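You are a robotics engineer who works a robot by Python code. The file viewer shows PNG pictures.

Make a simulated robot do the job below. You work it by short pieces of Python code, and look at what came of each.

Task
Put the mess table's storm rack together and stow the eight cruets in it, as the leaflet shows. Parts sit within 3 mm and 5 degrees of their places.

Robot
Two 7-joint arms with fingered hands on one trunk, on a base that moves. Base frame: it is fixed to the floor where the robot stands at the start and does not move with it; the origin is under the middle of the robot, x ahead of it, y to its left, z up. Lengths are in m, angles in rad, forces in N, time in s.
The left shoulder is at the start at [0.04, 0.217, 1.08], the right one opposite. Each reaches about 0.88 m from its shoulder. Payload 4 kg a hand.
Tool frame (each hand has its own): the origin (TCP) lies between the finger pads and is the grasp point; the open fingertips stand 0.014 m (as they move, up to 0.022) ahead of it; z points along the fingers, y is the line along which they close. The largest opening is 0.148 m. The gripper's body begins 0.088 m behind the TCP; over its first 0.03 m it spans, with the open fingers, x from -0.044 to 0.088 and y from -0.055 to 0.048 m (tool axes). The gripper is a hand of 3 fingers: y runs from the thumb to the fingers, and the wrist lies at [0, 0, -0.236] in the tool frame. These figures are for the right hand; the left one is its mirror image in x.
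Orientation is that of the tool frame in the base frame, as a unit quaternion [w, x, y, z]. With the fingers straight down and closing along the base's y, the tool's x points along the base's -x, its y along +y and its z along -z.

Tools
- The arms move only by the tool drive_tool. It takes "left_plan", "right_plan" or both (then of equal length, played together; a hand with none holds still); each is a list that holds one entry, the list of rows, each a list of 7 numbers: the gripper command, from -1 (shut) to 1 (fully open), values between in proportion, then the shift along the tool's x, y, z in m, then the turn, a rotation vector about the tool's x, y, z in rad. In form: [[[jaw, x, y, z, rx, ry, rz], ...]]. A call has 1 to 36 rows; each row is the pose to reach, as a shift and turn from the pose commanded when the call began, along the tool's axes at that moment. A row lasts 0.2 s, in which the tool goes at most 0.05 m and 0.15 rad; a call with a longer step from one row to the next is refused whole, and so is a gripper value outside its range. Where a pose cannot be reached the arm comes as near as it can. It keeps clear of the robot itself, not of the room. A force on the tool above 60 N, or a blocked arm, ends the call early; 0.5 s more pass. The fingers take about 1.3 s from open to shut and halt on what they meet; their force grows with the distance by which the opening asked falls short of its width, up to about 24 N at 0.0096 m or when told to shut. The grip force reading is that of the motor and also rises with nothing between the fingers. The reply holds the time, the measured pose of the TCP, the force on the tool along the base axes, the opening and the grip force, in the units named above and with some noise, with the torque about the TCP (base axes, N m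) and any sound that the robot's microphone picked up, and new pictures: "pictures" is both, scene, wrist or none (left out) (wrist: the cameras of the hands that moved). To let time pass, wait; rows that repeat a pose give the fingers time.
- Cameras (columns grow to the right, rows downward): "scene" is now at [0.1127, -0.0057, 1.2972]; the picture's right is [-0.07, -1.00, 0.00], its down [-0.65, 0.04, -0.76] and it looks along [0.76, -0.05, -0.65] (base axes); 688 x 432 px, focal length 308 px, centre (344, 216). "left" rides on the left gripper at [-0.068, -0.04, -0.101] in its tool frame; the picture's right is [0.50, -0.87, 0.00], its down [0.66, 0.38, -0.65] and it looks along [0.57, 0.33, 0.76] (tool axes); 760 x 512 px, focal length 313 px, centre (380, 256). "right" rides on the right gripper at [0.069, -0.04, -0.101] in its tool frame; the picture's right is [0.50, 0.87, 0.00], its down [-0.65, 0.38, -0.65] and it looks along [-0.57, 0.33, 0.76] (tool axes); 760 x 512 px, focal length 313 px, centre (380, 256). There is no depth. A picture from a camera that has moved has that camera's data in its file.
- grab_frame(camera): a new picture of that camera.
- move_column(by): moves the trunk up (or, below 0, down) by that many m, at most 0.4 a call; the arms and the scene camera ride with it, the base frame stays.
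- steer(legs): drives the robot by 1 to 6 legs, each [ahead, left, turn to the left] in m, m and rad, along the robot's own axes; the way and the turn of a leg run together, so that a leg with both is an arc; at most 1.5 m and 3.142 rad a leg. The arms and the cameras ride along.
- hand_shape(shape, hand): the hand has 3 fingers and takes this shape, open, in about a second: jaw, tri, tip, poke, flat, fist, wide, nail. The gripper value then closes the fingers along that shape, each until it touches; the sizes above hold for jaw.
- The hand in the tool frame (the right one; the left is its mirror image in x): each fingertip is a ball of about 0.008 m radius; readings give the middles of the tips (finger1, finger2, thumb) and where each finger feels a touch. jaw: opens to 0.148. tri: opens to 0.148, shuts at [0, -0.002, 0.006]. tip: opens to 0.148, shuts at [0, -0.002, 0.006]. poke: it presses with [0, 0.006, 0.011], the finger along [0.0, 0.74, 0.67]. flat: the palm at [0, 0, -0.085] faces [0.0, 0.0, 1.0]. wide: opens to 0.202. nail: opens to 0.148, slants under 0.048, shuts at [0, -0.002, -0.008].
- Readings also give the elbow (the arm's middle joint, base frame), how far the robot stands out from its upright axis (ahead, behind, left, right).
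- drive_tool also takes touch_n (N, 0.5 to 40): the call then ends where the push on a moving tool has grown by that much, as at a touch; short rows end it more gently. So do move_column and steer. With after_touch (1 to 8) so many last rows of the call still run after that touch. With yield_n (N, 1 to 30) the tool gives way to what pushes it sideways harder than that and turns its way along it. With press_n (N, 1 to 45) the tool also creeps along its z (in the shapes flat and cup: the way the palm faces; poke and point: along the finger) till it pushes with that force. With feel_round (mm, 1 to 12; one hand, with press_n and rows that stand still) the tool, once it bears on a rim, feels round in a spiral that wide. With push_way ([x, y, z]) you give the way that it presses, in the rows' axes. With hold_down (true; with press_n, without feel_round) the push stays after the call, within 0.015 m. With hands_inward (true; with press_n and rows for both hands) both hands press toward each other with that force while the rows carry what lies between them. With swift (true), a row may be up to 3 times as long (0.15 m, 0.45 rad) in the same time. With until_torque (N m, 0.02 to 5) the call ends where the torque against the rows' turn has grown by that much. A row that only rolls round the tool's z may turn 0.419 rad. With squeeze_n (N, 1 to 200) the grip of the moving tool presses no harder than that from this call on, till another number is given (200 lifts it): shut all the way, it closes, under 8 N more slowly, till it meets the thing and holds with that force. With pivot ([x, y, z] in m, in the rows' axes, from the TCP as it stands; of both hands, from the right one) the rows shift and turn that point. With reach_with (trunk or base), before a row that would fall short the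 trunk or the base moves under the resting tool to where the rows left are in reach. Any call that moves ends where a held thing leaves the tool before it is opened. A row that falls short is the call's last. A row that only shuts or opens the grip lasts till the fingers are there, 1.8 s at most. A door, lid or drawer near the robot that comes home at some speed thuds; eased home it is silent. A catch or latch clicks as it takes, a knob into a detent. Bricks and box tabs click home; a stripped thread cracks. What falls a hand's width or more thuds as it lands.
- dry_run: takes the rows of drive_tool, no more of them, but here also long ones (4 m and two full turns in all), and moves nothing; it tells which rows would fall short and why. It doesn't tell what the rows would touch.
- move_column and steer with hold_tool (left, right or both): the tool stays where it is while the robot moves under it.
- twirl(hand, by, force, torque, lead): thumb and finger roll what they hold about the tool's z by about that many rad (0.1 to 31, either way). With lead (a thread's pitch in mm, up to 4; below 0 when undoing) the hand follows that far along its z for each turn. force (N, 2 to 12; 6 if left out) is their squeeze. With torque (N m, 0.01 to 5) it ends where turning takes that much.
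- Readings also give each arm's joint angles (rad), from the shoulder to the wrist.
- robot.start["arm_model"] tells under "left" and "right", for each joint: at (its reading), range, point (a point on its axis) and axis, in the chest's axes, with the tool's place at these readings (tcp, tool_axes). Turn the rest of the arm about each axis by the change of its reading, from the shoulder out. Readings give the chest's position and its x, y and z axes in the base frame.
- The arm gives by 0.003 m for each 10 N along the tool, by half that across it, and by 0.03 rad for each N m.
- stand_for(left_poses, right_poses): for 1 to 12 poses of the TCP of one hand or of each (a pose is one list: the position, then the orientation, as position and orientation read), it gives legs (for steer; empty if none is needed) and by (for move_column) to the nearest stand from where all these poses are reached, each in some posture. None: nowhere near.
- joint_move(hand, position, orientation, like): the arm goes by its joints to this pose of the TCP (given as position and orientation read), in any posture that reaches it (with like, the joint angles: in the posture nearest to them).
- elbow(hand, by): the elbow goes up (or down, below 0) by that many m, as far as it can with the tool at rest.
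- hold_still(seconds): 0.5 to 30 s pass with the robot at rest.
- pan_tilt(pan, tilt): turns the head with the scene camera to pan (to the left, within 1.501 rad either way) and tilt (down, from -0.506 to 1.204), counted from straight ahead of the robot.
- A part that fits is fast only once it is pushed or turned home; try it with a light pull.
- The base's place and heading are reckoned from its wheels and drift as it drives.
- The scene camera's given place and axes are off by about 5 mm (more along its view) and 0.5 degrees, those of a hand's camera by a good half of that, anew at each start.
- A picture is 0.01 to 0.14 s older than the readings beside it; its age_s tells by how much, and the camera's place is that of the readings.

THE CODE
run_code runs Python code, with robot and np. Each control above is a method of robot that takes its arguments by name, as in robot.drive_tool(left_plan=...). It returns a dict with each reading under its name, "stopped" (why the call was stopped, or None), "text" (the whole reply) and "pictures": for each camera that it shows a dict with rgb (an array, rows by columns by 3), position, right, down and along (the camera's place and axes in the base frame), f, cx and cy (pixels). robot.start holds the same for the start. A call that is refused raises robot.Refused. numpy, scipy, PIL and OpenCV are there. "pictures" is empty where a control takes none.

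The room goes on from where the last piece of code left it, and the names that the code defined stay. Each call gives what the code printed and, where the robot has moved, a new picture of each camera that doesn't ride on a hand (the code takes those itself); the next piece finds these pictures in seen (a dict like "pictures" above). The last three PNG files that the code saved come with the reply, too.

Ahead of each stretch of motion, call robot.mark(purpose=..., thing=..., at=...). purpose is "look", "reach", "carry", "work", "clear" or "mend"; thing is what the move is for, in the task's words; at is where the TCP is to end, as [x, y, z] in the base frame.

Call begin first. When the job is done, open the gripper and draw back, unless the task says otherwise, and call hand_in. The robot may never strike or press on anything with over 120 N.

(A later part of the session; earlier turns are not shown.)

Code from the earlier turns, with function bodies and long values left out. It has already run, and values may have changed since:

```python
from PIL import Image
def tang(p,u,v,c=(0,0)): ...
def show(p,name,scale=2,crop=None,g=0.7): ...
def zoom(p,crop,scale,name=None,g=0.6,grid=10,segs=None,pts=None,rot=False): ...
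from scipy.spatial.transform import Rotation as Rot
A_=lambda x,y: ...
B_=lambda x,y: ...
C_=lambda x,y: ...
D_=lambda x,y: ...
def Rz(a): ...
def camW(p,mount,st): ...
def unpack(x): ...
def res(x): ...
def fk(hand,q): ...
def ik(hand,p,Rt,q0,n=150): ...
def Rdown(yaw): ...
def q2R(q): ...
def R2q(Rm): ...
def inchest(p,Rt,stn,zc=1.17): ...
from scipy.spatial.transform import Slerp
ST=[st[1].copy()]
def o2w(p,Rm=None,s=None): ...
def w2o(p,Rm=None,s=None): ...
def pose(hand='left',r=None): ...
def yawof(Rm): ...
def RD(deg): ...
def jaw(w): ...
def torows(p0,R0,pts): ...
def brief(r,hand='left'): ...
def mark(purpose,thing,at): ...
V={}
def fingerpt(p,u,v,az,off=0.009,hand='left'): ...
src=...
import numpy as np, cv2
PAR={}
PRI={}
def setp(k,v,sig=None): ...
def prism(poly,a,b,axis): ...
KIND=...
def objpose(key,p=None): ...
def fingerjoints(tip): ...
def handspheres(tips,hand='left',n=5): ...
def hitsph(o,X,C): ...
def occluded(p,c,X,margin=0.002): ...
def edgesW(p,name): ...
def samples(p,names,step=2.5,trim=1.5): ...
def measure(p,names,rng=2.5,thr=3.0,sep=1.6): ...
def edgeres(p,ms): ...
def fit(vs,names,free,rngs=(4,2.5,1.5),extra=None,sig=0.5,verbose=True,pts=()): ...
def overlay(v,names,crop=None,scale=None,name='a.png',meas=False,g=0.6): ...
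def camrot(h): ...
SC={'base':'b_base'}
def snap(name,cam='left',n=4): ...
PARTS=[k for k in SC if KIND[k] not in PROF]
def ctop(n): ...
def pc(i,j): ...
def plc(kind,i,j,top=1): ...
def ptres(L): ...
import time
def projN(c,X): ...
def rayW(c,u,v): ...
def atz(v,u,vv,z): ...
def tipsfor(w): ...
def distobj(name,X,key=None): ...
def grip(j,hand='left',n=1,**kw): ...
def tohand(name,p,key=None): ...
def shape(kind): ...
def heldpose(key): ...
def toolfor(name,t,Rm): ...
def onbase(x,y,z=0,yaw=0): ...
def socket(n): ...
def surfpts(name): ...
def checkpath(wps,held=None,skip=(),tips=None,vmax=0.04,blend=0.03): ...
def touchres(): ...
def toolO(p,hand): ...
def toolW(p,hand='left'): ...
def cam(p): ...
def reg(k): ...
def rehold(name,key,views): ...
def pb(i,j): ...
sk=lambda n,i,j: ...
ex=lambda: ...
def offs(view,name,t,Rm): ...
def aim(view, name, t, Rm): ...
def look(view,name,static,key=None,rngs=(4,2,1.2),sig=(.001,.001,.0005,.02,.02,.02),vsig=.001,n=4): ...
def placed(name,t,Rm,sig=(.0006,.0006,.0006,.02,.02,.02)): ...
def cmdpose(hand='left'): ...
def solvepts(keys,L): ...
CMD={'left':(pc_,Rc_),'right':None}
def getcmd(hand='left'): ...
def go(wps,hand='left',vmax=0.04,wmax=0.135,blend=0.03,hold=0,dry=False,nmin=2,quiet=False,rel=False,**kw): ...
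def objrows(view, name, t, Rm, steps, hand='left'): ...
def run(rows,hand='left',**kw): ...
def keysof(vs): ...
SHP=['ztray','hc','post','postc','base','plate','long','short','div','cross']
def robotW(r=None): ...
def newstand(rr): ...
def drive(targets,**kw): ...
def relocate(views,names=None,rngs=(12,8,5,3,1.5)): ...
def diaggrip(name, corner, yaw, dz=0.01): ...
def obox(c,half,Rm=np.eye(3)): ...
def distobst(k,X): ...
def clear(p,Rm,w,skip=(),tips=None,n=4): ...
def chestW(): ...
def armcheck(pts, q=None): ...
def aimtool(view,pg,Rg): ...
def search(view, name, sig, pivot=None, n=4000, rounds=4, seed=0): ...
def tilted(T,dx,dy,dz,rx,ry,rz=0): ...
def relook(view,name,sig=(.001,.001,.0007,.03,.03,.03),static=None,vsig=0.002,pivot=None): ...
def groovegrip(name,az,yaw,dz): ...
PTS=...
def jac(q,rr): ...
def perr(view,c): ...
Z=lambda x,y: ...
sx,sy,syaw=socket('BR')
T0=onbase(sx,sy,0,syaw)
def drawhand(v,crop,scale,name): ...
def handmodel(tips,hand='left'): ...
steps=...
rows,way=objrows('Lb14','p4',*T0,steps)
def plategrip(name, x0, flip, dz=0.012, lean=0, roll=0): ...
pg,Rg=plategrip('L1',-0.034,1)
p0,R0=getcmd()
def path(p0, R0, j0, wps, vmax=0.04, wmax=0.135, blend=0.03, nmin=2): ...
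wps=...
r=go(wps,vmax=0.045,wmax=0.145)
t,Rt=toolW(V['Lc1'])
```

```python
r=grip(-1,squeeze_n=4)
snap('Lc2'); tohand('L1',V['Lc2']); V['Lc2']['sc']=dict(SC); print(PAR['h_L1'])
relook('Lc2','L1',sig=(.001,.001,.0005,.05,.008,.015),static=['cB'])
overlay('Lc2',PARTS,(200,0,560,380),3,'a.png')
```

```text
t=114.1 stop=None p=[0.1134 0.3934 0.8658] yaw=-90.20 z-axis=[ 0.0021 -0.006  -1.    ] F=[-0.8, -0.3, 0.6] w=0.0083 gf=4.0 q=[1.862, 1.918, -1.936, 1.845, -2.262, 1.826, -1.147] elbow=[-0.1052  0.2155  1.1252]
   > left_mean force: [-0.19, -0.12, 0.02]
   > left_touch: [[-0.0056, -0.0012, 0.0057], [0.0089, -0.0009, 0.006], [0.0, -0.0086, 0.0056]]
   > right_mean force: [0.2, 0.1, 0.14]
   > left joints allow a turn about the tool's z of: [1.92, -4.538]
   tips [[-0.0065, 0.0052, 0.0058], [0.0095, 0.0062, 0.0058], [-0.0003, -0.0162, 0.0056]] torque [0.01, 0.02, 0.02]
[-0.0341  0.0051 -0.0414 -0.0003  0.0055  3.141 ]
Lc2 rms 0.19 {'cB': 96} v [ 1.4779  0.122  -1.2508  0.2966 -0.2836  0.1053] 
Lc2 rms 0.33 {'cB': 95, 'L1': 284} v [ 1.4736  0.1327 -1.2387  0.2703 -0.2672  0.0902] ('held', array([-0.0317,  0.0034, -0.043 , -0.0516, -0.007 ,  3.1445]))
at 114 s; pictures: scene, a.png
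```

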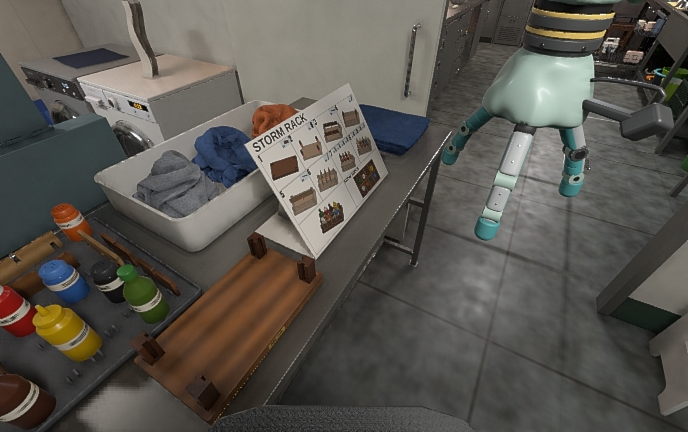

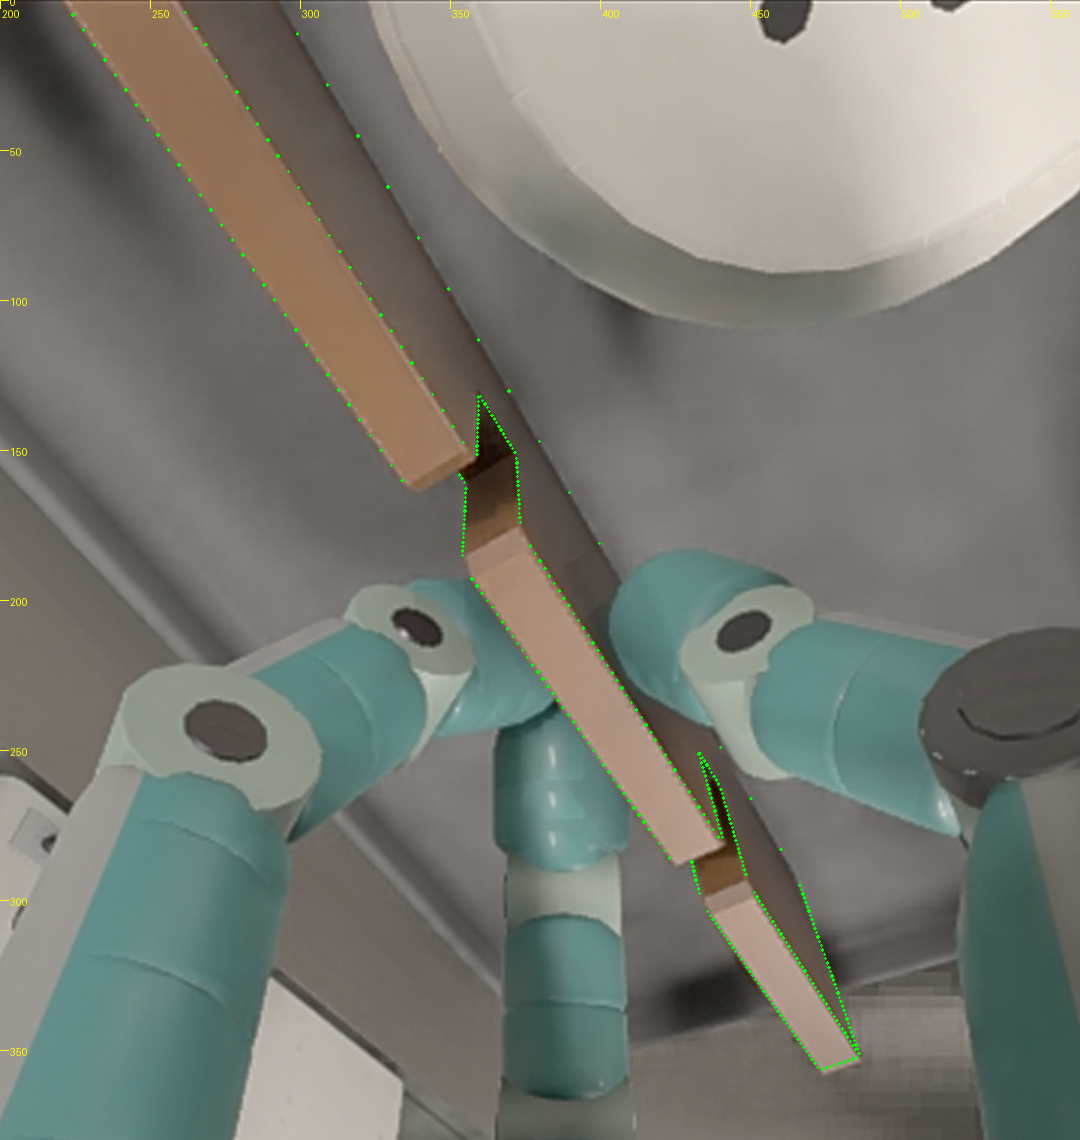

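```python
r=grip(-1,squeeze_n=200)
relook('Lc3','L1',sig=(.001,.001,.0005,.05,.008,.015),static=['cB'])
snap('Sc3','scene')
vs=['S3','R3','S0','R0','La1','La2','La4','La8','La9','La12','La15','La16','Sa16','Ra16','Sb1','Lb1','Rb1','Lb2','Lb3','Lb8','Lb9','Lb10','Lb13','Lb16','Lc1','Sc3']
for k in vs:
    if V[k]['cam']!='scene': PRI['v_'+k]=(np.zeros(6),np.array([.0008]*3+[.001]*3))
V['Sc3']['sc'].pop('L1')
t0=time.time()
fr=['m_scene','m_right','m_left','st90','st1']+SHP+keysof(vs)
fit(vs,PARTS,fr+['v_'+v for v in vs],rngs=(2.5,1.3),extra=lambda:np.r_[ptres(PTS),touchres()],verbose=1)
ST[-1]=PAR['st1'].copy(); CMD['left']=None
print(time.time()-t0)
overlay('Lc1',PARTS,(200,0,560,380),3,'a.png',meas=True)
```

```text
t=114.9 stop=None p=[0.1135 0.3933 0.8658] yaw=-90.20 z-axis=[ 0.0021 -0.006  -1.    ] F=[0.1, -0.1, -0.3] w=0.0092 gf=23.5 q=[1.862, 1.918, -1.936, 1.845, -2.262, 1.824, -1.147] elbow=[-0.1052  0.2155  1.1252]
   > left_mean force: [0.09, -0.27, 0.31]
   > left_touch: [-, -, [-0.0003, -0.0075, 0.0047]]
   > right_mean force: [0.02, -0.14, 0.15]
   > left joints allow a turn about the tool's z of: [1.92, -4.538]
   tips [[-0.0055, 0.0034, 0.0042], [0.0055, 0.0055, 0.0035], [-0.0004, -0.013, 0.0053]] torque [-0.01, -0.01, 0.01]
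Lc3 rms 0.20 {'cB': 97} v [ 1.298   0.1989 -1.1951  0.315  -0.3275  0.2678] 
Lc3 rms 0.29 {'cB': 98, 'L1': 288} v [ 1.2933  0.2119 -1.1836  0.2781 -0.3084  0.2326] ('held', array([-0.0313,  0.0033, -0.0424, -0.0237, -0.017 ,  3.1446]))
rms {'S3': (630, 0.22), 'R3': (766, 0.24), 'S0': (583, 0.25), 'R0': (834, 0.24), 'La1': (929, 0.23), 'La2': (621, 0.23), 'La4': (393, 0.19), 'La8': (372, 0.21), 'La9': (671, 0.25), 'La12': (526, 0.18), 'La15': (560, 0.19), 'La16': (590, 0.26), 'Sa16': (427, 0.22), 'Ra16': (855, 0.25), 'Sb1': (508, 0.27), 'Lb1': (143, 0.14), 'Rb1': (168, 0.18), 'Lb2': (642, 0.23), 'Lb3': (653, 0.24), 'Lb8': (382, 0.21), 'Lb9': (1093, 0.24), 'Lb10': (1075, 0.24), 'Lb13': (532, 0.25), 'Lb16': (543, 0.22), 'Lc1': (399, 0.22), 'Sc3': (553, 0.3)}
  m_scene [ 0.0035 -0.0036 -0.0031 -0.0003 -0.0048 -0.0003] +- [0.59 0.6  0.68 0.67 0.76 0.69]
  m_right [ 0.0006 -0.0035  0.0027  0.0015  0.0066  0.0006] +- [0.55 0.51 0.6  0.59 0.72 0.75]
  m_left [-0.003   0.0011  0.0004  0.0002 -0.0025  0.0012] +- [0.24 0.25 0.3  0.32 0.54 0.57]
  st90 [-0.4788  0.577  -0.2564] +- [0.88 0.96 0.93]
  st1 [-0.5063  0.6062 -0.2551] +- [0.39 0.54 0.43]
  ztray [0.8241] +- [0.27]
  hc [0.0907 0.1397 0.1363] +- [0.35 0.43 0.48]
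  post [0.0257 0.0652 0.0092 0.0049] +- [0.02 0.07 0.02 0.02]
  postc [0.] +- [0.04]
  base [0.3195 0.1838 0.2719 0.1359 0.0271 0.011 ] +- [0.24 0.15 0.21 0.11 0.04 5.  ]
  plate [0.0078 0.0093 0.068 ] +- [0.01 0.03 0.07]
  long [0.2544 0.0471 0.0234 0.018 ] +- [0.2  0.06 0.07 4.  ]
  short [0.1182 0.0473 0.0238 0.018 ] +- [0.24 0.1  0.28 4.  ]
  div [0.3035 0.0474 0.0236 0.0236] +- [0.49 0.14 0.47 0.5 ]
  cross [0.1675 0.0473 0.018  0.0239] +- [0.15 0.06 4.   0.09]
  b_base [ 0.499   0.1391  0.8453 -0.0034] +- [0.25 0.25 0.27 0.73]
  t_p1 [0.066  0.2937 3.0505] +- [0.3  0.3  1.78]
  t_p2 [ 0.0733  0.339  -1.7024] +- [0.3  0.3  2.04]
  t_p3 [0.1524 0.4014 0.4566] +- [0.28 0.28 1.75]
  t_p4 [0.4296 0.4648 0.2291] +- [0.29 0.29 2.14]
  t_L1 [0.1185 0.4272 1.5675] +- [0.31 0.3  0.76]
  t_L2 [ 0.2886  0.5666 -0.0398] +- [0.33 0.33 0.78]
  t_S1 [0.4753 0.3478 1.5273] +- [0.26 0.28 1.11]
  t_S2 [0.4818 0.4978 1.5294] +- [0.31 0.34 1.11]
  t_D [0.279  0.6473 0.1286] +- [0.4  0.4  1.19]
  t_cA [0.0914 0.6015 1.629 ] +- [0.4  0.39 1.62]
  t_cB [0.2194 0.4636 1.5277] +- [0.29 0.29 0.79]
  t_cC [0.46   0.5288 1.5397] +- [0.32 0.33 0.94]
  t_red [0.2814 0.4872 0.    ] +- [  0.96   0.63 200.  ]
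  t_yellow [0.3125 0.3431 0.    ] +- [  0.94   0.7  200.  ]
  t_green [0.4232 0.2958 0.    ] +- [  0.89   0.89 200.  ]
  t_brown [0.2176 0.3038 0.    ] +- [  0.89   0.66 200.  ]
  t_white [0.1648 0.4609 0.    ] +- [  0.36   0.35 200.  ]
  t_orange [0.4716 0.6586 0.    ] +- [  1.22   1.31 200.  ]
  t_blue [0.3674 0.4838 0.    ] +- [  0.65   0.45 200.  ]
  t_black [0.4163 0.399  0.    ] +- [  0.49   0.6  200.  ]
  h_p2b [-0.0014  0.0009 -0.0567  0.0466  0.0107 -1.5698] +- [0.22 0.24 0.33 1.64 1.6  2.58]
  f_p2 [ 0.3633  0.0722  0.8341  0.0041 -0.0013 -0.0013] +- [0.25 0.26 0.27 1.73 1.53 2.43]
  h_La12 [-0.      0.0009 -0.053   0.1435 -0.0506  3.191 ] +- [0.23 0.23 0.3  1.29 1.63 2.42]
  f_p1 [ 0.364   0.2074  0.834   0.002  -0.0019 -1.5694] +- [0.22 0.22 0.27 1.51 1.48 1.98]
  f_p3 [ 0.6346  0.0709  0.8343 -0.0003 -0.001   1.5839] +- [0.33 0.32 0.29 1.83 1.73 1.49]
  h_Lb13 [-0.0005 -0.0031 -0.0617 -0.1489  0.1186  2.0999] +- [0.27 0.24 0.36 1.83 2.69 4.23]
  f_p4 [ 0.6355  0.2066  0.8342  0.0034 -0.0027  3.1365] +- [0.33 0.33 0.3  3.2  2.69 2.79]
32.30784821510315
at 115 s; pictures: scene, a.png
```

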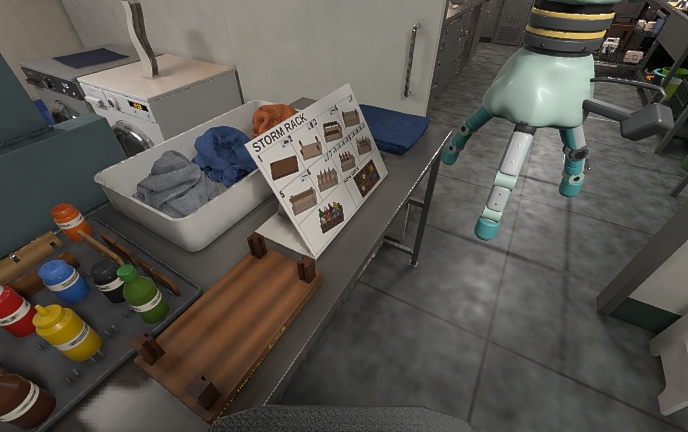

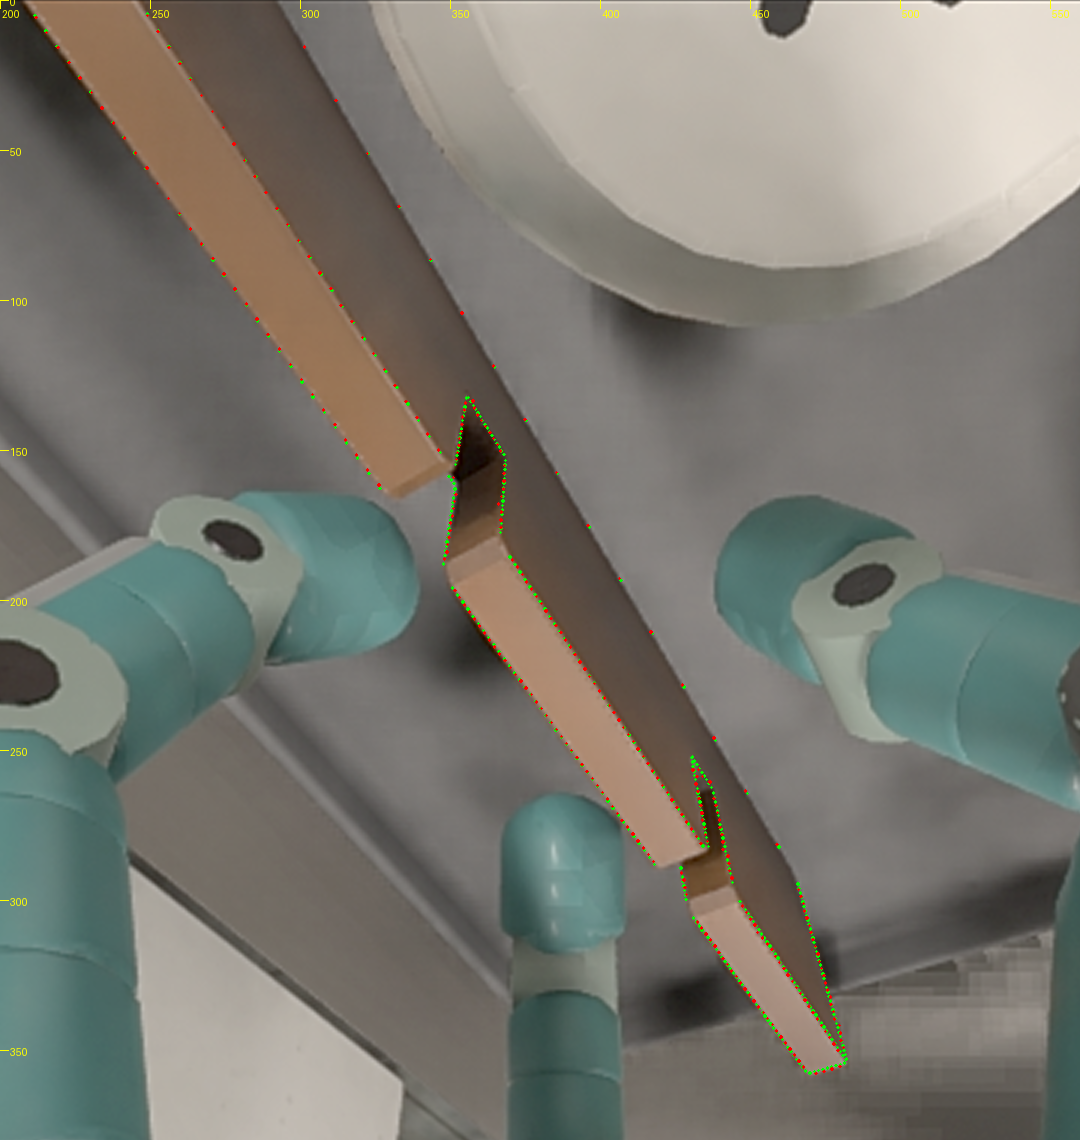

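```python
_toolW=toolW
def toolW(p,hand='left'):
    if hand=='left' and 'pair' in p: return _toolW(V[p['pair']],'left')
    return _toolW(p,hand)
exec(src[src.index('def fit('):src.index('def overlay(')].replace("return k=='v_'+v","return k in('v_'+v,'v_'+p.get('pair',''))"))
GRIP={}
def setgrip(name,view):
    # the point of the part that lay between the fingertips before they closed
    t,Rm=objpose('t_'+name if name not in RESTK else RESTK[name]); tt,Rt=toolW(V[view]); g=np.array([0,-0.004,0.005]); l=Rm.T@(tt+Rt@g-t); l[1]=0; GRIP[name]=(l,g)
RESTK={}
def gripres(name,key,s=(.0007,.001,.0007)):
    th,Rh=heldpose(key); l,g=GRIP[name]; return (th+Rh@l-g)/np.array(s)
def lookplate(view,name,static=None,others=(),sig=(.001,.0007,.0007,.04,.02,.02),srch=True,freeobj=(),gs=(.0007,.001,.0007)):
    if view not in V: snap(view)
    static=static or [k for k in PARTS if k!=name]; vs=[view]
    look(view,None,static,rngs=(7,4,2),vsig=0.002)
    key='h_'+view; setp(key,PAR[SC[name]]); PRI.pop(key,None); SC[name]=key; V[view]['sc'][name]=key
    if srch: search(view,name,sig,pivot=GRIP[name][0],n=5000)
    for c in others:
        v=c[0].upper()+view[1:]
        if v not in V: snap(v,c)
        V[v]['pair']=view; V[v]['sc'][name]=key; vs.append(v); PRI['v_'+v]=(np.zeros(6),np.array([.001]*3+[.001]*3))
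    fit(vs,static+[name],[key]+['v_'+v for v in vs]+[SC[k] for k in freeobj],rngs=(3,2,1.2),extra=lambda:gripres(name,key,gs),verbose=False)
    for v in vs: print('  ',v,'rms %.2f'%np.sqrt(np.mean(edgeres(V[v],V[v]['M'])**2)),{m['name']:len(m['i']) for m in V[v]['M']})
    print('   held',PAR[key],'slip',gripres(name,key,(.001,)*3))
look('Lc1',None,['L1','cB'],vsig=0.002); setgrip('L1','Lc1'); print(GRIP)
lookplate('Lc3','L1',['cB'])
def between(a,b,flip):
    ta,tb=objpose(SC[a])[0],objpose(SC[b])[0]; d=tb-ta; c=(ta+tb)/2; c[2]=PAR['b_base'][2]
    return c,Rz(np.arctan2(d[1],d[0])+np.pi*flip)
T0=between('p2','p3',1); print(T0[0],yawof(T0[1]))
ph,Rh_=toolfor('L1',*tilted(T0,0,-4,54.2+10,-12,0)); p0,R0=getcmd()
wps=[(p0+[0,0,0.02],None,None,0.015),(p0+[-0.003,0,0.12],None,None),([0.13,0.33,1.045],None,None),([0.42,0.12,1.04],RD(-5),None),(ph+[0,0,0.045],Rh_,None),(ph+[0,0,0.015],None,None),(ph,None,None,0.007)]
checkpath(wps,'L1'); armcheck(go(wps,dry=True)); print(ph,yawof(Rh_),Rh_[:,2])
```

```text
Lc1 rms 0.22 {'L1': 299, 'cB': 98} v [ 0.6419  0.38   -0.4565  0.2579 -0.2639 -0.4102] 
{'L1': (array([-0.0331,  0.    ,  0.0363]), array([ 0.   , -0.004,  0.005]))}
Lc3 rms 0.18 {'cB': 97} v [ 0.5468  0.4419 -0.4283  0.2451 -0.3291  0.2032] 
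   Lc3 rms 0.28 {'cB': 97, 'L1': 294}
   held [-0.0321  0.0035 -0.0411 -0.0278 -0.0116  3.1428] slip [ 0.5744 -0.5184 -0.5982]
[0.4989 0.0715 0.8453] 179.71181830017346
  clear ('L1', 'p3') (9.2, array([0.532, 0.071, 0.95 ]))
  clear ('L1', 'p2') (9.3, array([0.532, 0.071, 0.95 ]))
  clear ('L1', 'cA') (13.6, array([0.114, 0.393, 0.907]))
  clear ('L1', 'white') (20.3, array([0.114, 0.394, 0.878]))
  clear ('hand', 'table') (30.4, array([0.114, 0.394, 0.869]))
  clear ('hand', 'white') (33.9, array([0.114, 0.394, 0.869]))
25 rows: every row is in reach
  arm: least clearance (np.float64(0.109), 'yellow') ik error 0.0002 last q [ 1.43  0.65 -1.32  1.94 -2.15  2.03  1.66] elbow [0.3154 0.2788 1.1282]
[0.5315 0.0713 0.9502] -0.4842224266306252 [-0.0121 -0.1805 -0.9835]
at 115 s; pictures: scene
```

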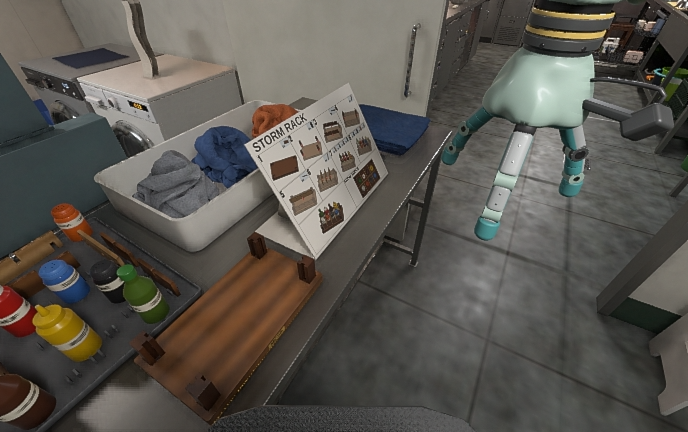

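```python
mark('carry','long wall',ph-[0,0,0.064])
r=go([(p0+[0,0,0.015],None,None,0.012),(p0+[-0.002,0,0.10],None,None)]); print(r['left_fingertips'],r['left_ft_torque'])
lookplate('Lc4','L1',['cB','p1','p2','base'])
overlay('Lc4',PARTS,(200,0,560,380),3,'a.png')
```

```text
t=116.5 stop=None p=[0.1143 0.3925 0.9628] yaw=-90.24 z-axis=[ 0.0021 -0.006  -1.    ] F=[-0.7, -0.6, -0.2] w=0.0092 gf=24.1 q=[1.674, 1.897, -1.489, 1.854, -2.314, 2.178, -1.328] elbow=[-0.1032  0.2193  1.149 ]
   > left_touch: [-, -, [-0.0003, -0.0085, 0.0044]]
   > left joints allow a turn about the tool's z of: [1.745, -4.712]
[[-0.0055, 0.0034, 0.0042], [0.0056, 0.0049, 0.0043], [-0.0004, -0.013, 0.0053]] [-0.01, -0.01, -0.01]
Lc4 rms 0.14 {'cB': 54, 'p2': 12, 'base': 51} v [-0.5215  1.3664 -0.8981  0.792   0.0173 -0.006 ] 
   Lc4 rms 0.25 {'cB': 54, 'p2': 12, 'base': 51, 'L1': 292}
   held [-0.0312  0.0035 -0.0419 -0.0275 -0.0377  3.1393] slip [ 0.5327 -0.4213 -0.5861]
at 116 s; pictures: scene, a.png
```

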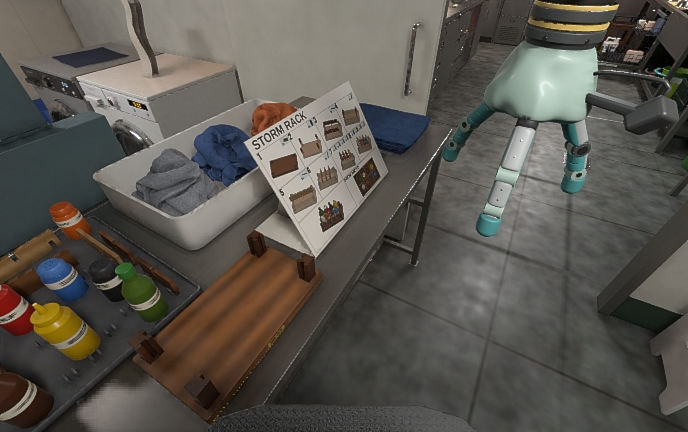

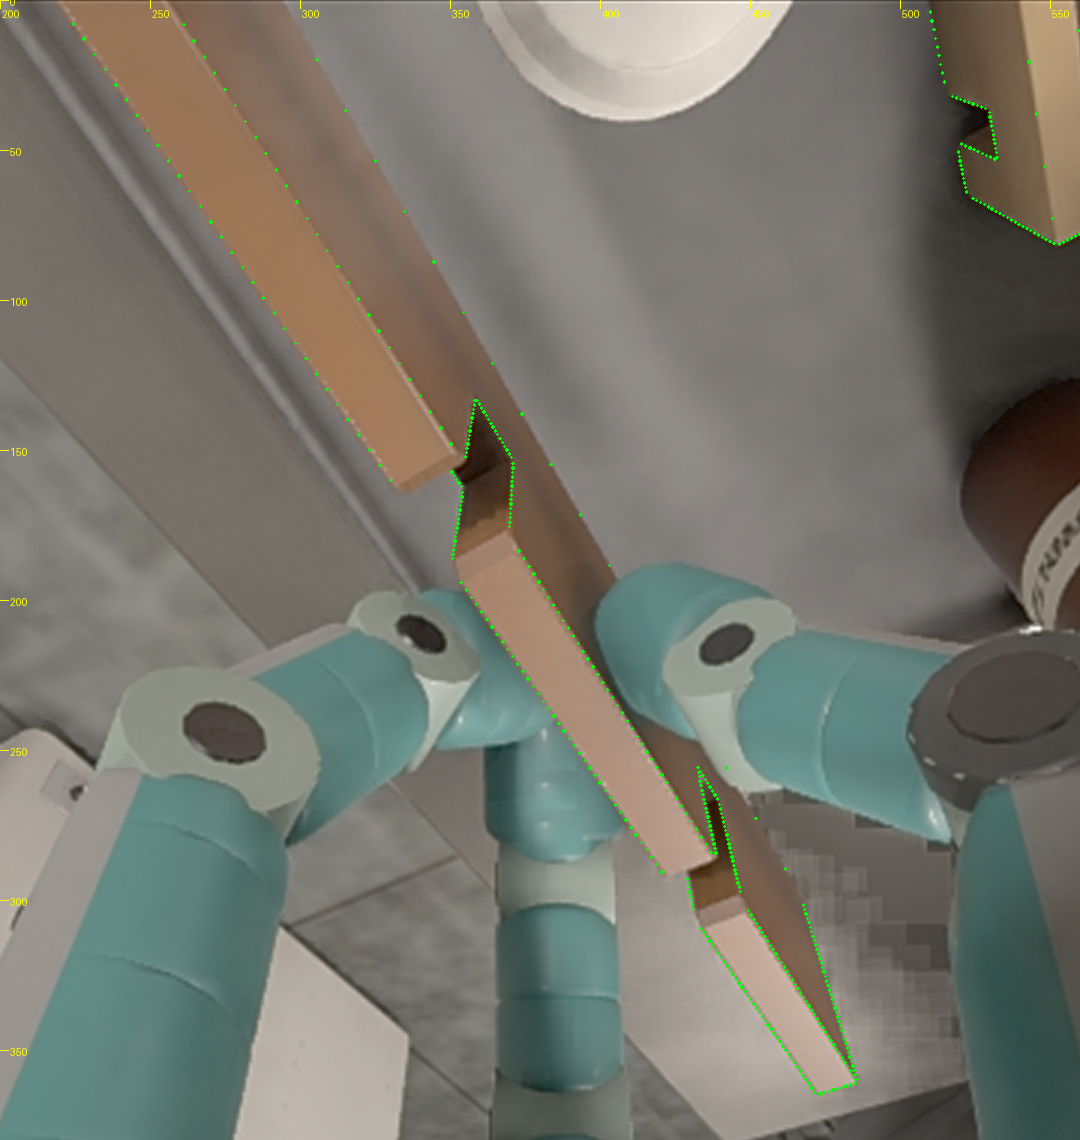

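```python
ph,Rh_=toolfor('L1',*tilted(T0,0,-4,54.2+15,-12,0))
wps=[([0.125,0.35,1.05],None,None),([0.42,0.12,1.045],RD(-5),None),(ph+[0,0,0.04],Rh_,None),(ph+[0,0,0.015],None,None),(ph,None,None,0.007)]
checkpath(wps,'L1')
r=go(wps); print(r['left_fingertips'])
def ends(view,name,T,xs=None):
    t,Rm=objpose(V[view]['sc'][name],V[view]); Rb=objpose('b_base')[1]; L=PAR[KIND[name]][0]/2
    for x in (xs or (-L,L)): print('   x=%+.3f at'%x,np.round(T[0]+T[1]@[x,0,0],3),'off',Rb.T@(t+Rm@[x,0,0]-T[0]-T[1]@[x,0,0])*1000)
    print('   turn',offs(view,name,*T)[1])
lookplate('Lc5','L1',['p1','p2','p3','p4','base'],others=('scene','right')); ends('Lc5','L1',T0)
overlay('Lc5',PARTS,(150,0,600,400),3,'a.png'); overlay('Sc5',PARTS,(130,220,340,432),5,'b.png'); overlay('Rc5',PARTS,(430,130,760,400),4,'c.png')
```

```text
clear ('L1', 'p3') (14.2, array([0.532, 0.071, 0.955]))
  clear ('L1', 'p2') (14.3, array([0.532, 0.071, 0.955]))
  clear ('L1', 'white') (26.8, array([0.115, 0.391, 0.966]))
  clear ('L1', 'brown') (38.7, array([0.308, 0.207, 1.047]))
  clear ('L1', 'cA') (50.1, array([0.115, 0.391, 0.966]))
  clear ('L1', 'L2') (63.6, array([0.115, 0.391, 0.966]))
t=121.7 stop=None p=[0.5325 0.072  0.9544] yaw=-0.39 z-axis=[-0.0377 -0.1818 -0.9826] F=[0.0, -0.1, -0.4] w=0.0091 gf=24.4 q=[1.325, 0.607, -1.121, 1.941, -2.337, 2.302, 1.527] elbow=[0.3273 0.2717 1.0932]
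   > left_touch: [-, -, [-0.0002, -0.0089, 0.0046]]
   > left joints allow a turn about the tool's z of: [4.712, -1.745]
[[-0.0044, 0.0052, 0.0034], [0.0056, 0.0049, 0.0043], [-0.0004, -0.013, 0.0053]]
Lc5 rms 0.26 {'p3': 78, 'p4': 278, 'base': 59} v [-1.4762 -0.8482  0.244   0.2976  0.0908 -0.2256] 
   Lc5 rms 0.25 {'p3': 76, 'p4': 270, 'base': 59, 'L1': 292}
   Sc5 rms 0.22 {'p1': 37, 'p2': 32, 'p3': 35, 'p4': 1, 'base': 134, 'L1': 135}
   Rc5 rms 0.23 {'p2': 48, 'p3': 24, 'p4': 20, 'base': 72, 'L1': 99}
   held [-0.0314  0.0042 -0.0408 -0.027  -0.0392  3.1313] slip [ 0.2501 -0.8297 -1.8051]
   x=-0.127 at [0.626 0.071 0.845] off [-0.9759 -4.0417 70.1291]
   x=+0.127 at [0.372 0.072 0.845] off [-0.9705 -2.8483 69.5785]
   turn [-12.0608  -0.0756  -0.2809]
at 122 s; pictures: scene, a.png, b.png, c.png
```

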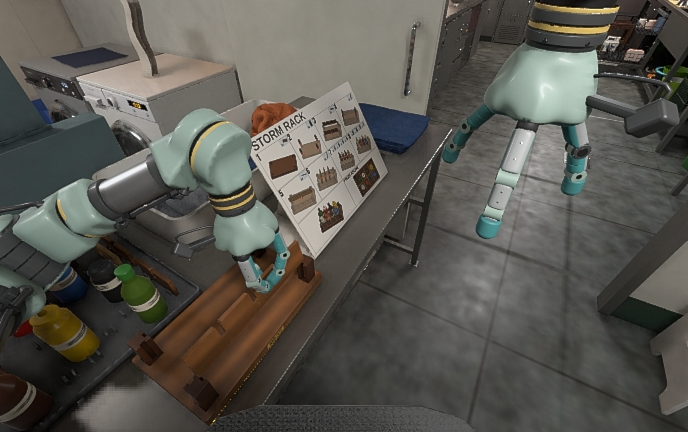

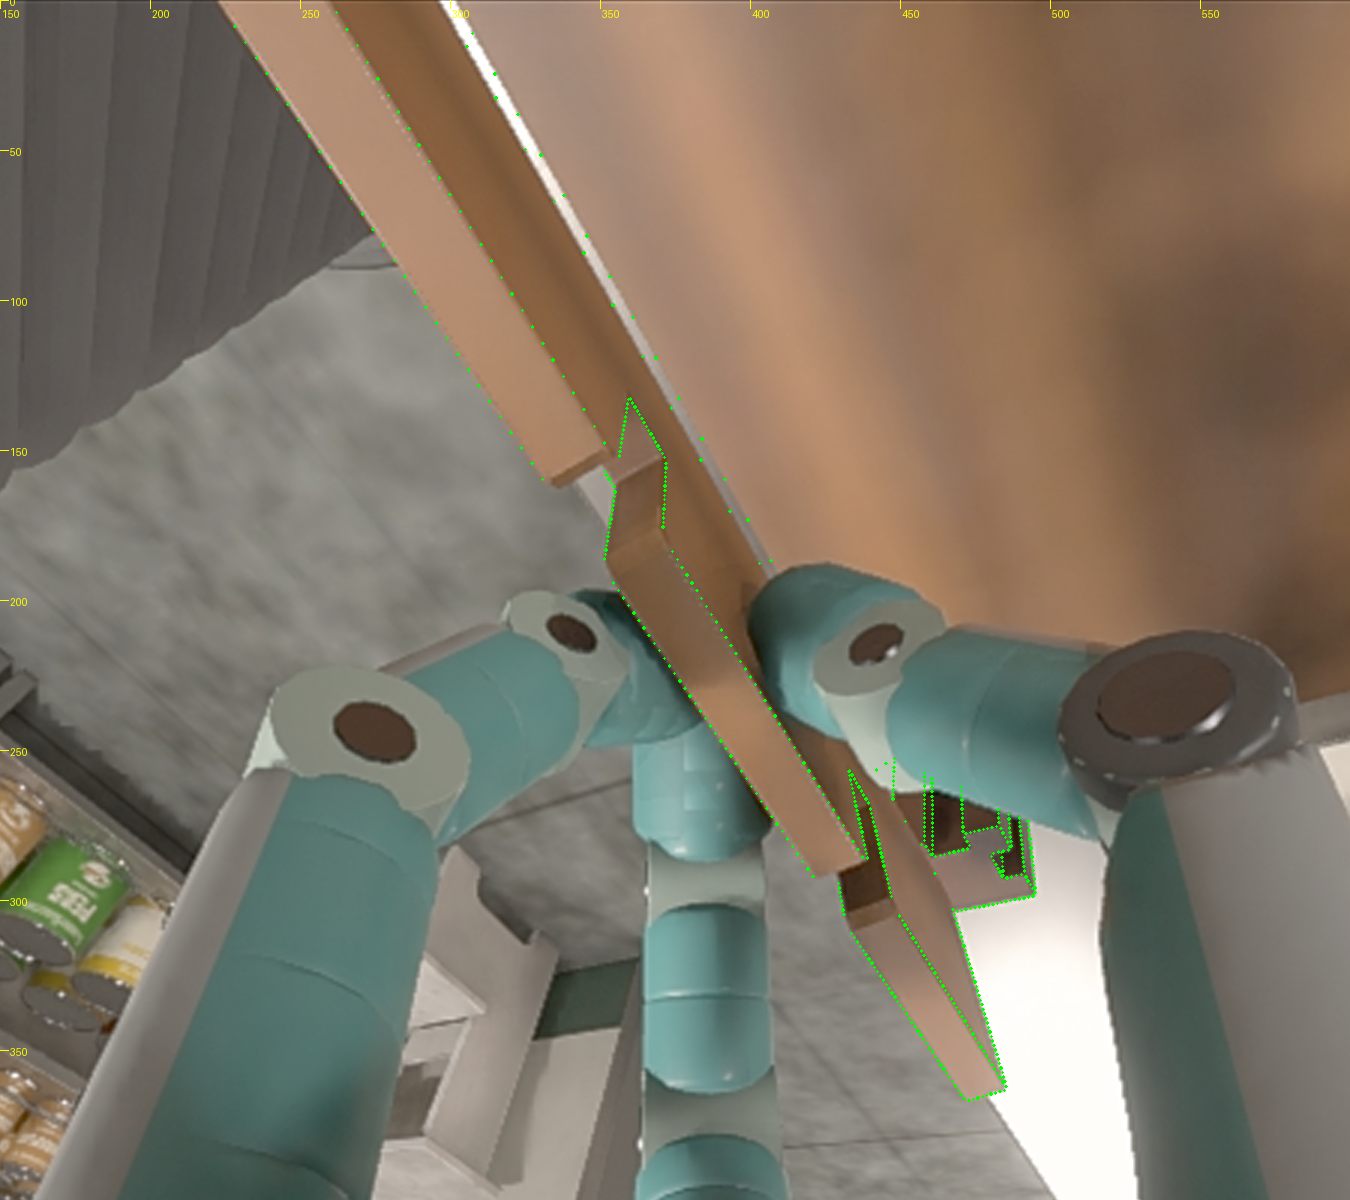

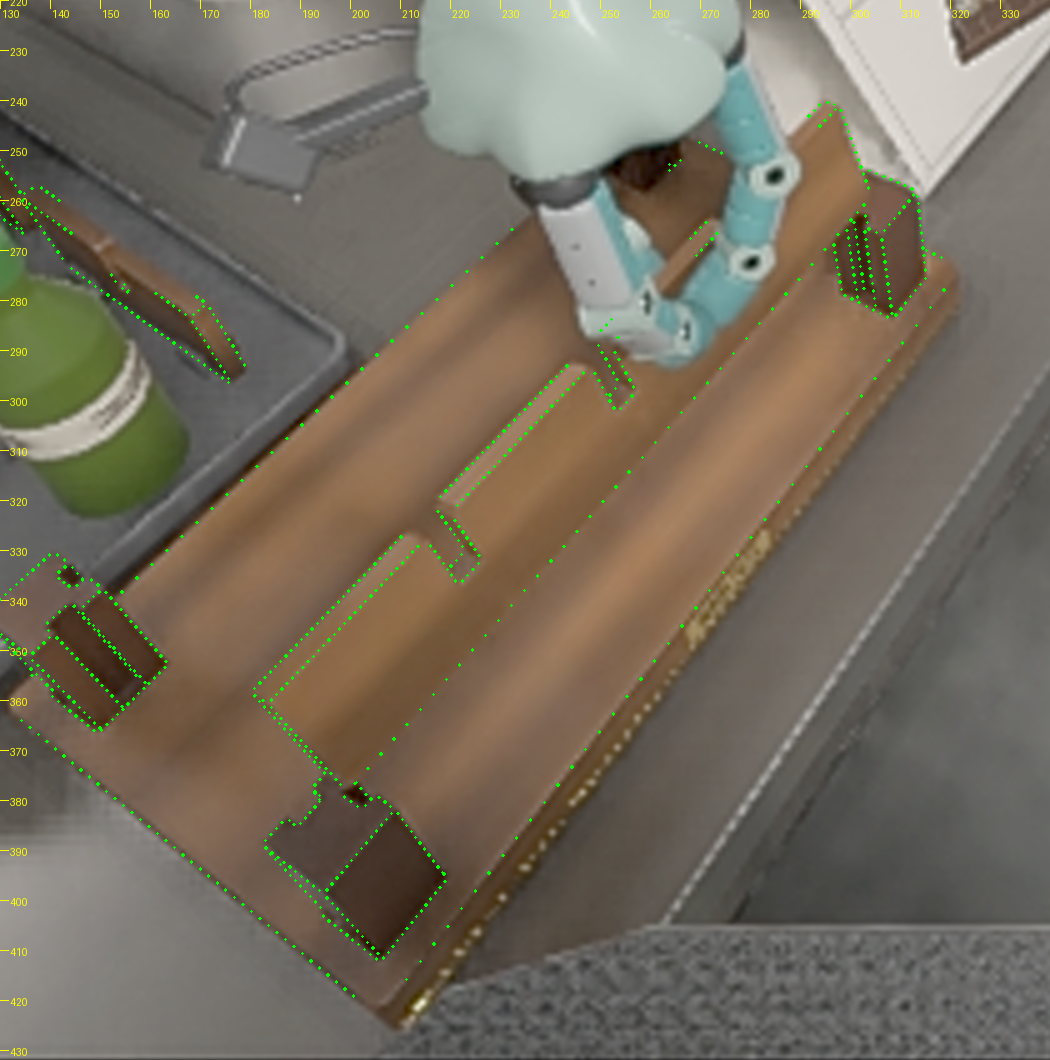

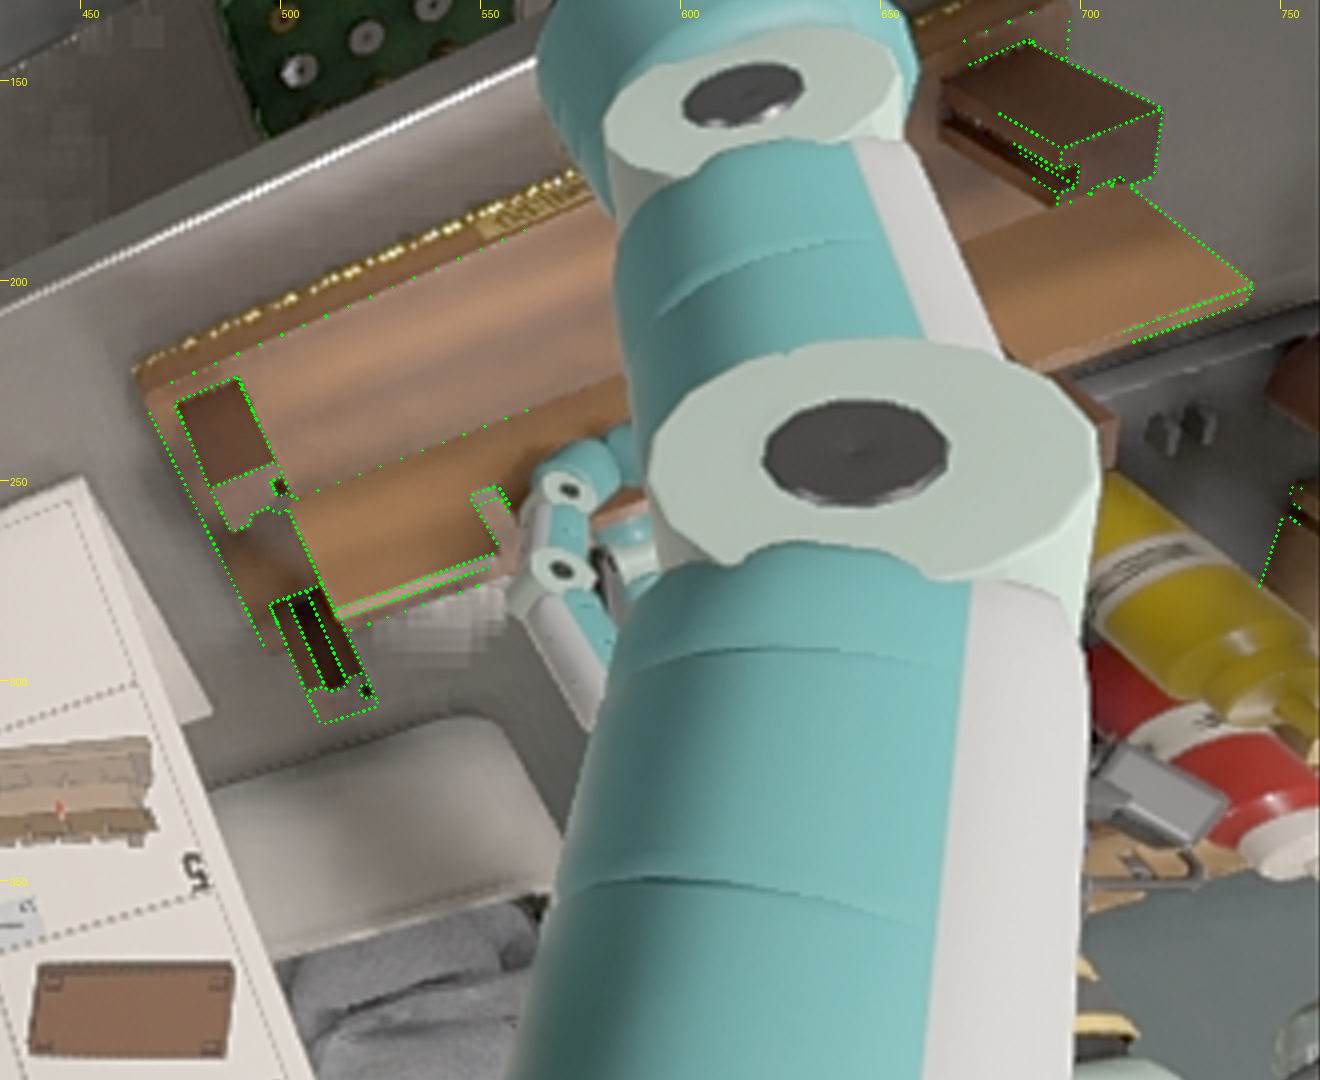

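```python
r=go([(*toolfor('L1',*tilted(T0,0.4,-3,54.2+2,-12,0)),None)],vmax=0.005)
lookplate('Lc6','L1',['p1','p2','p3','p4','base'],others=('scene','right'),srch=False); ends('Lc6','L1',T0)
def montage(ims,name):
    W_=sum(i.width for i in ims); im=Image.new('RGB',(W_,max(i.height for i in ims))); x=0
    for i in ims: im.paste(i,(x,0)); x+=i.width
    im.save(name)
montage([zoom(V['Lc6'],(430,250,520,380),7),zoom(V['Sc6'],(170,345,230,415),10),zoom(V['Rc6'],(470,220,520,300),9)],'a.png')
```

```text
t=123.1 stop=None p=[0.5321 0.0695 0.942 ] yaw=0.05 z-axis=[-0.0409 -0.1815 -0.9825] F=[0.2, 0.4, 0.1] w=0.0091 gf=24.0 q=[1.297, 0.607, -1.126, 1.941, -2.351, 2.281, 1.541] elbow=[0.3225 0.2684 1.0866]
   > left_touch: [-, -, [0.0004, -0.0084, 0.0051]]
   > left joints allow a turn about the tool's z of: [4.712, -1.745]
Lc6 rms 0.23 {'p3': 103, 'p4': 272, 'base': 45} v [-0.272   1.6303  0.2367  0.4935  0.0039 -0.8262] 
   Lc6 rms 0.27 {'p3': 103, 'p4': 272, 'base': 45, 'L1': 294}
   Sc6 rms 0.21 {'p1': 36, 'p2': 29, 'p3': 31, 'base': 130, 'L1': 130}
   Rc6 rms 0.23 {'p2': 41, 'p3': 22, 'p4': 21, 'base': 75, 'L1': 90}
   held [-0.0313  0.0042 -0.041  -0.0252 -0.0412  3.1315] slip [ 0.259  -0.7841 -1.6516]
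   x=-0.127 at [0.626 0.071 0.845] off [-0.0227 -3.2873 57.5457]
   x=+0.127 at [0.372 0.072 0.845] off [-0.021  -4.5068 56.9302]
   turn [-11.9962  -0.1473   0.2592]
at 123 s; pictures: scene, a.png
```

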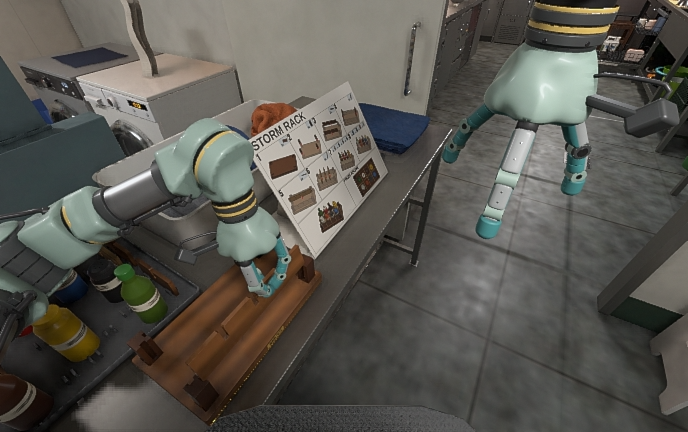

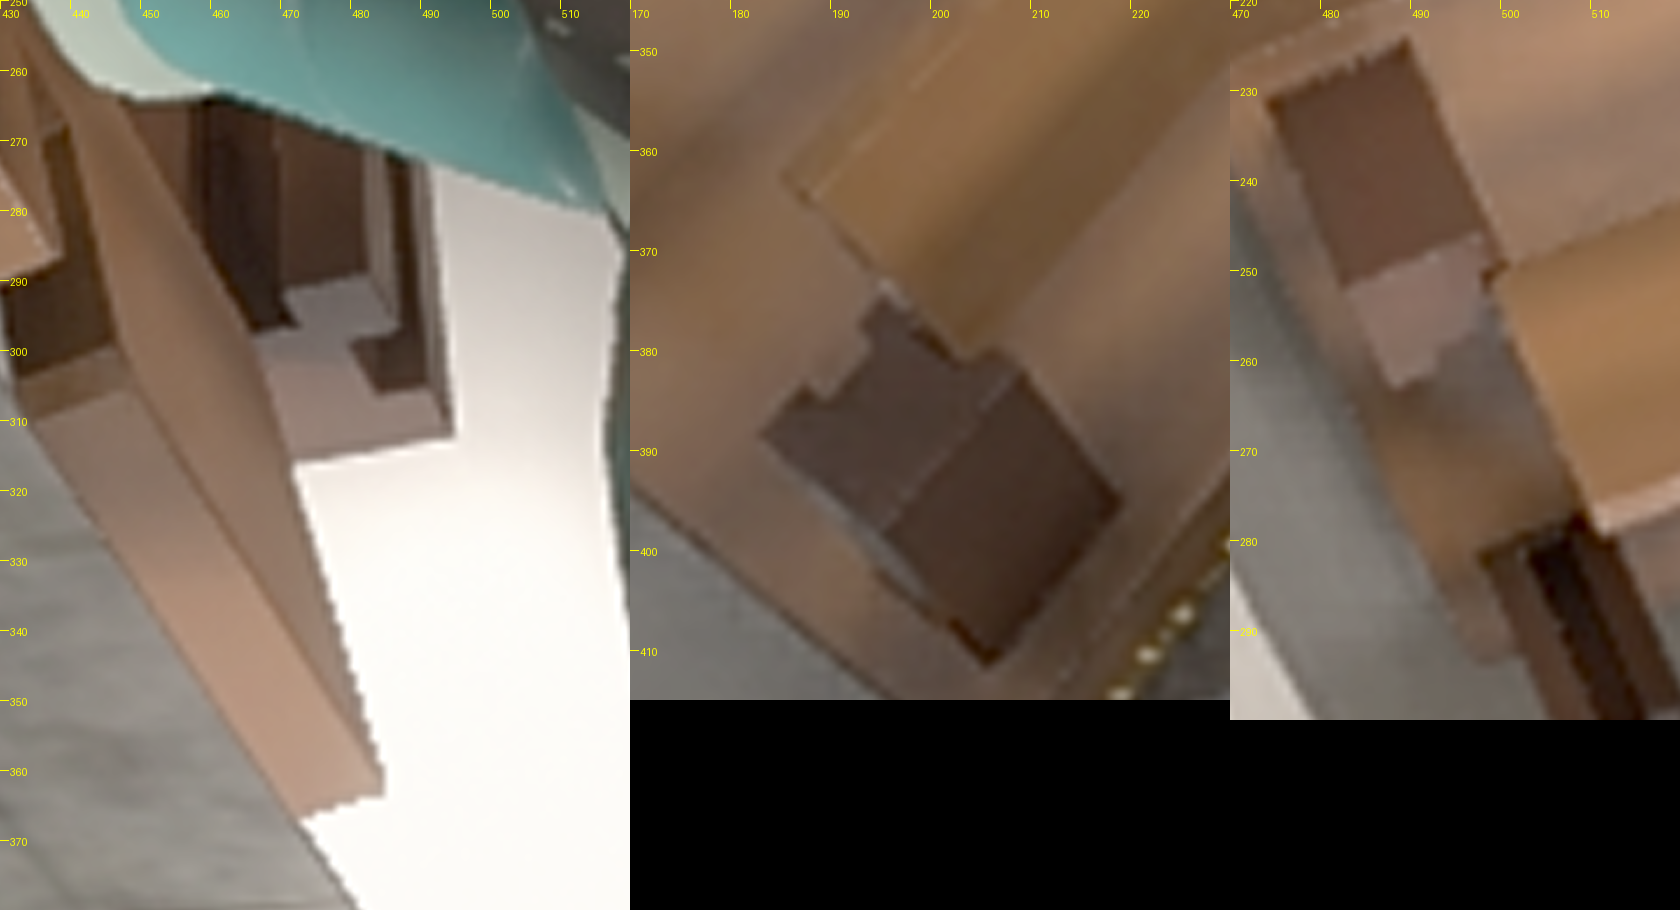

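```python
z=55
steps=[(0,-3.6,56,-12,0,0.1),(0,-3,z,-12,0,0)]+[(0,y,z,-12,0,0) for y in(-2.2,-1.4,-0.6,0.2,1.0,1.6,1.6)]+[(0,y,z,a,0,0) for y,a in((1.2,-9.5),(0.8,-7),(0.4,-4.5),(0.1,-2),(0,0),(0,0))]
rows,way=objrows('Lc6','L1',*T0,steps)
r=run(rows,press_n=2.5,push_way=way)
lookplate('Lc7','L1',['p1','p4','base'],others=('scene','right')); lookplate('Lc7','L1',['p1','p2','p3','p4','base'],others=('scene','right'),srch=False); ends('Lc7','L1',T0)
montage([overlay('Lc7',PARTS,(430,250,520,380),7,None),overlay('Sc7',PARTS,(170,345,230,415),10,None),overlay('Rc7',PARTS,(470,220,520,300),9,None)],'a.png')
```

```text
t=126.4 stop=None p=[0.532  0.0676 0.9248] yaw=0.01 z-axis=[-0.0406  0.0294 -0.9987] F=[0.3, -0.1, 0.4] w=0.0091 gf=24.0 q=[1.377, 0.541, -1.293, 2.009, -2.505, 2.339, 1.628] elbow=[0.3489 0.257  1.1015]
   > left_touch: [-, -, [-0.0003, -0.0093, 0.0051]]
   > left joints allow a turn about the tool's z of: [5.061, -1.571]
Lc7 rms 0.25 {'p4': 288, 'base': 52} v [-0.351  -0.6219  1.1174  0.2553 -0.2494 -0.2962] 
   Lc7 rms 0.27 {'p4': 287, 'base': 50, 'L1': 291}
   Sc7 rms 0.23 {'p1': 37, 'base': 130, 'L1': 112}
   Rc7 rms 0.19 {'p4': 22, 'base': 83, 'L1': 74}
   held [-0.0308  0.004  -0.0416 -0.0247 -0.053   3.1364] slip [ 0.2961 -0.7831 -1.3718]
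Lc7 rms 0.23 {'p3': 32, 'p4': 288, 'base': 45} v [-0.1455 -0.546   1.101  -0.2524 -0.0235  0.107 ] 
   Lc7 rms 0.27 {'p3': 30, 'p4': 287, 'base': 45, 'L1': 290}
   Sc7 rms 0.23 {'p1': 37, 'p2': 30, 'p3': 20, 'base': 129, 'L1': 110}
   Rc7 rms 0.19 {'p2': 44, 'p3': 22, 'p4': 22, 'base': 76, 'L1': 70}
   held [-0.0308  0.004  -0.0417 -0.0247 -0.0534  3.1365] slip [ 0.3069 -0.7708 -1.3307]
   x=-0.127 at [0.626 0.071 0.845] off [ 0.2811  0.7013 42.0649]
   x=+0.127 at [0.372 0.072 0.845] off [ 0.2999  0.7451 38.9805]
   turn [ 0.1837 -0.6951 -0.0088]
at 127 s; pictures: scene, a.png
```

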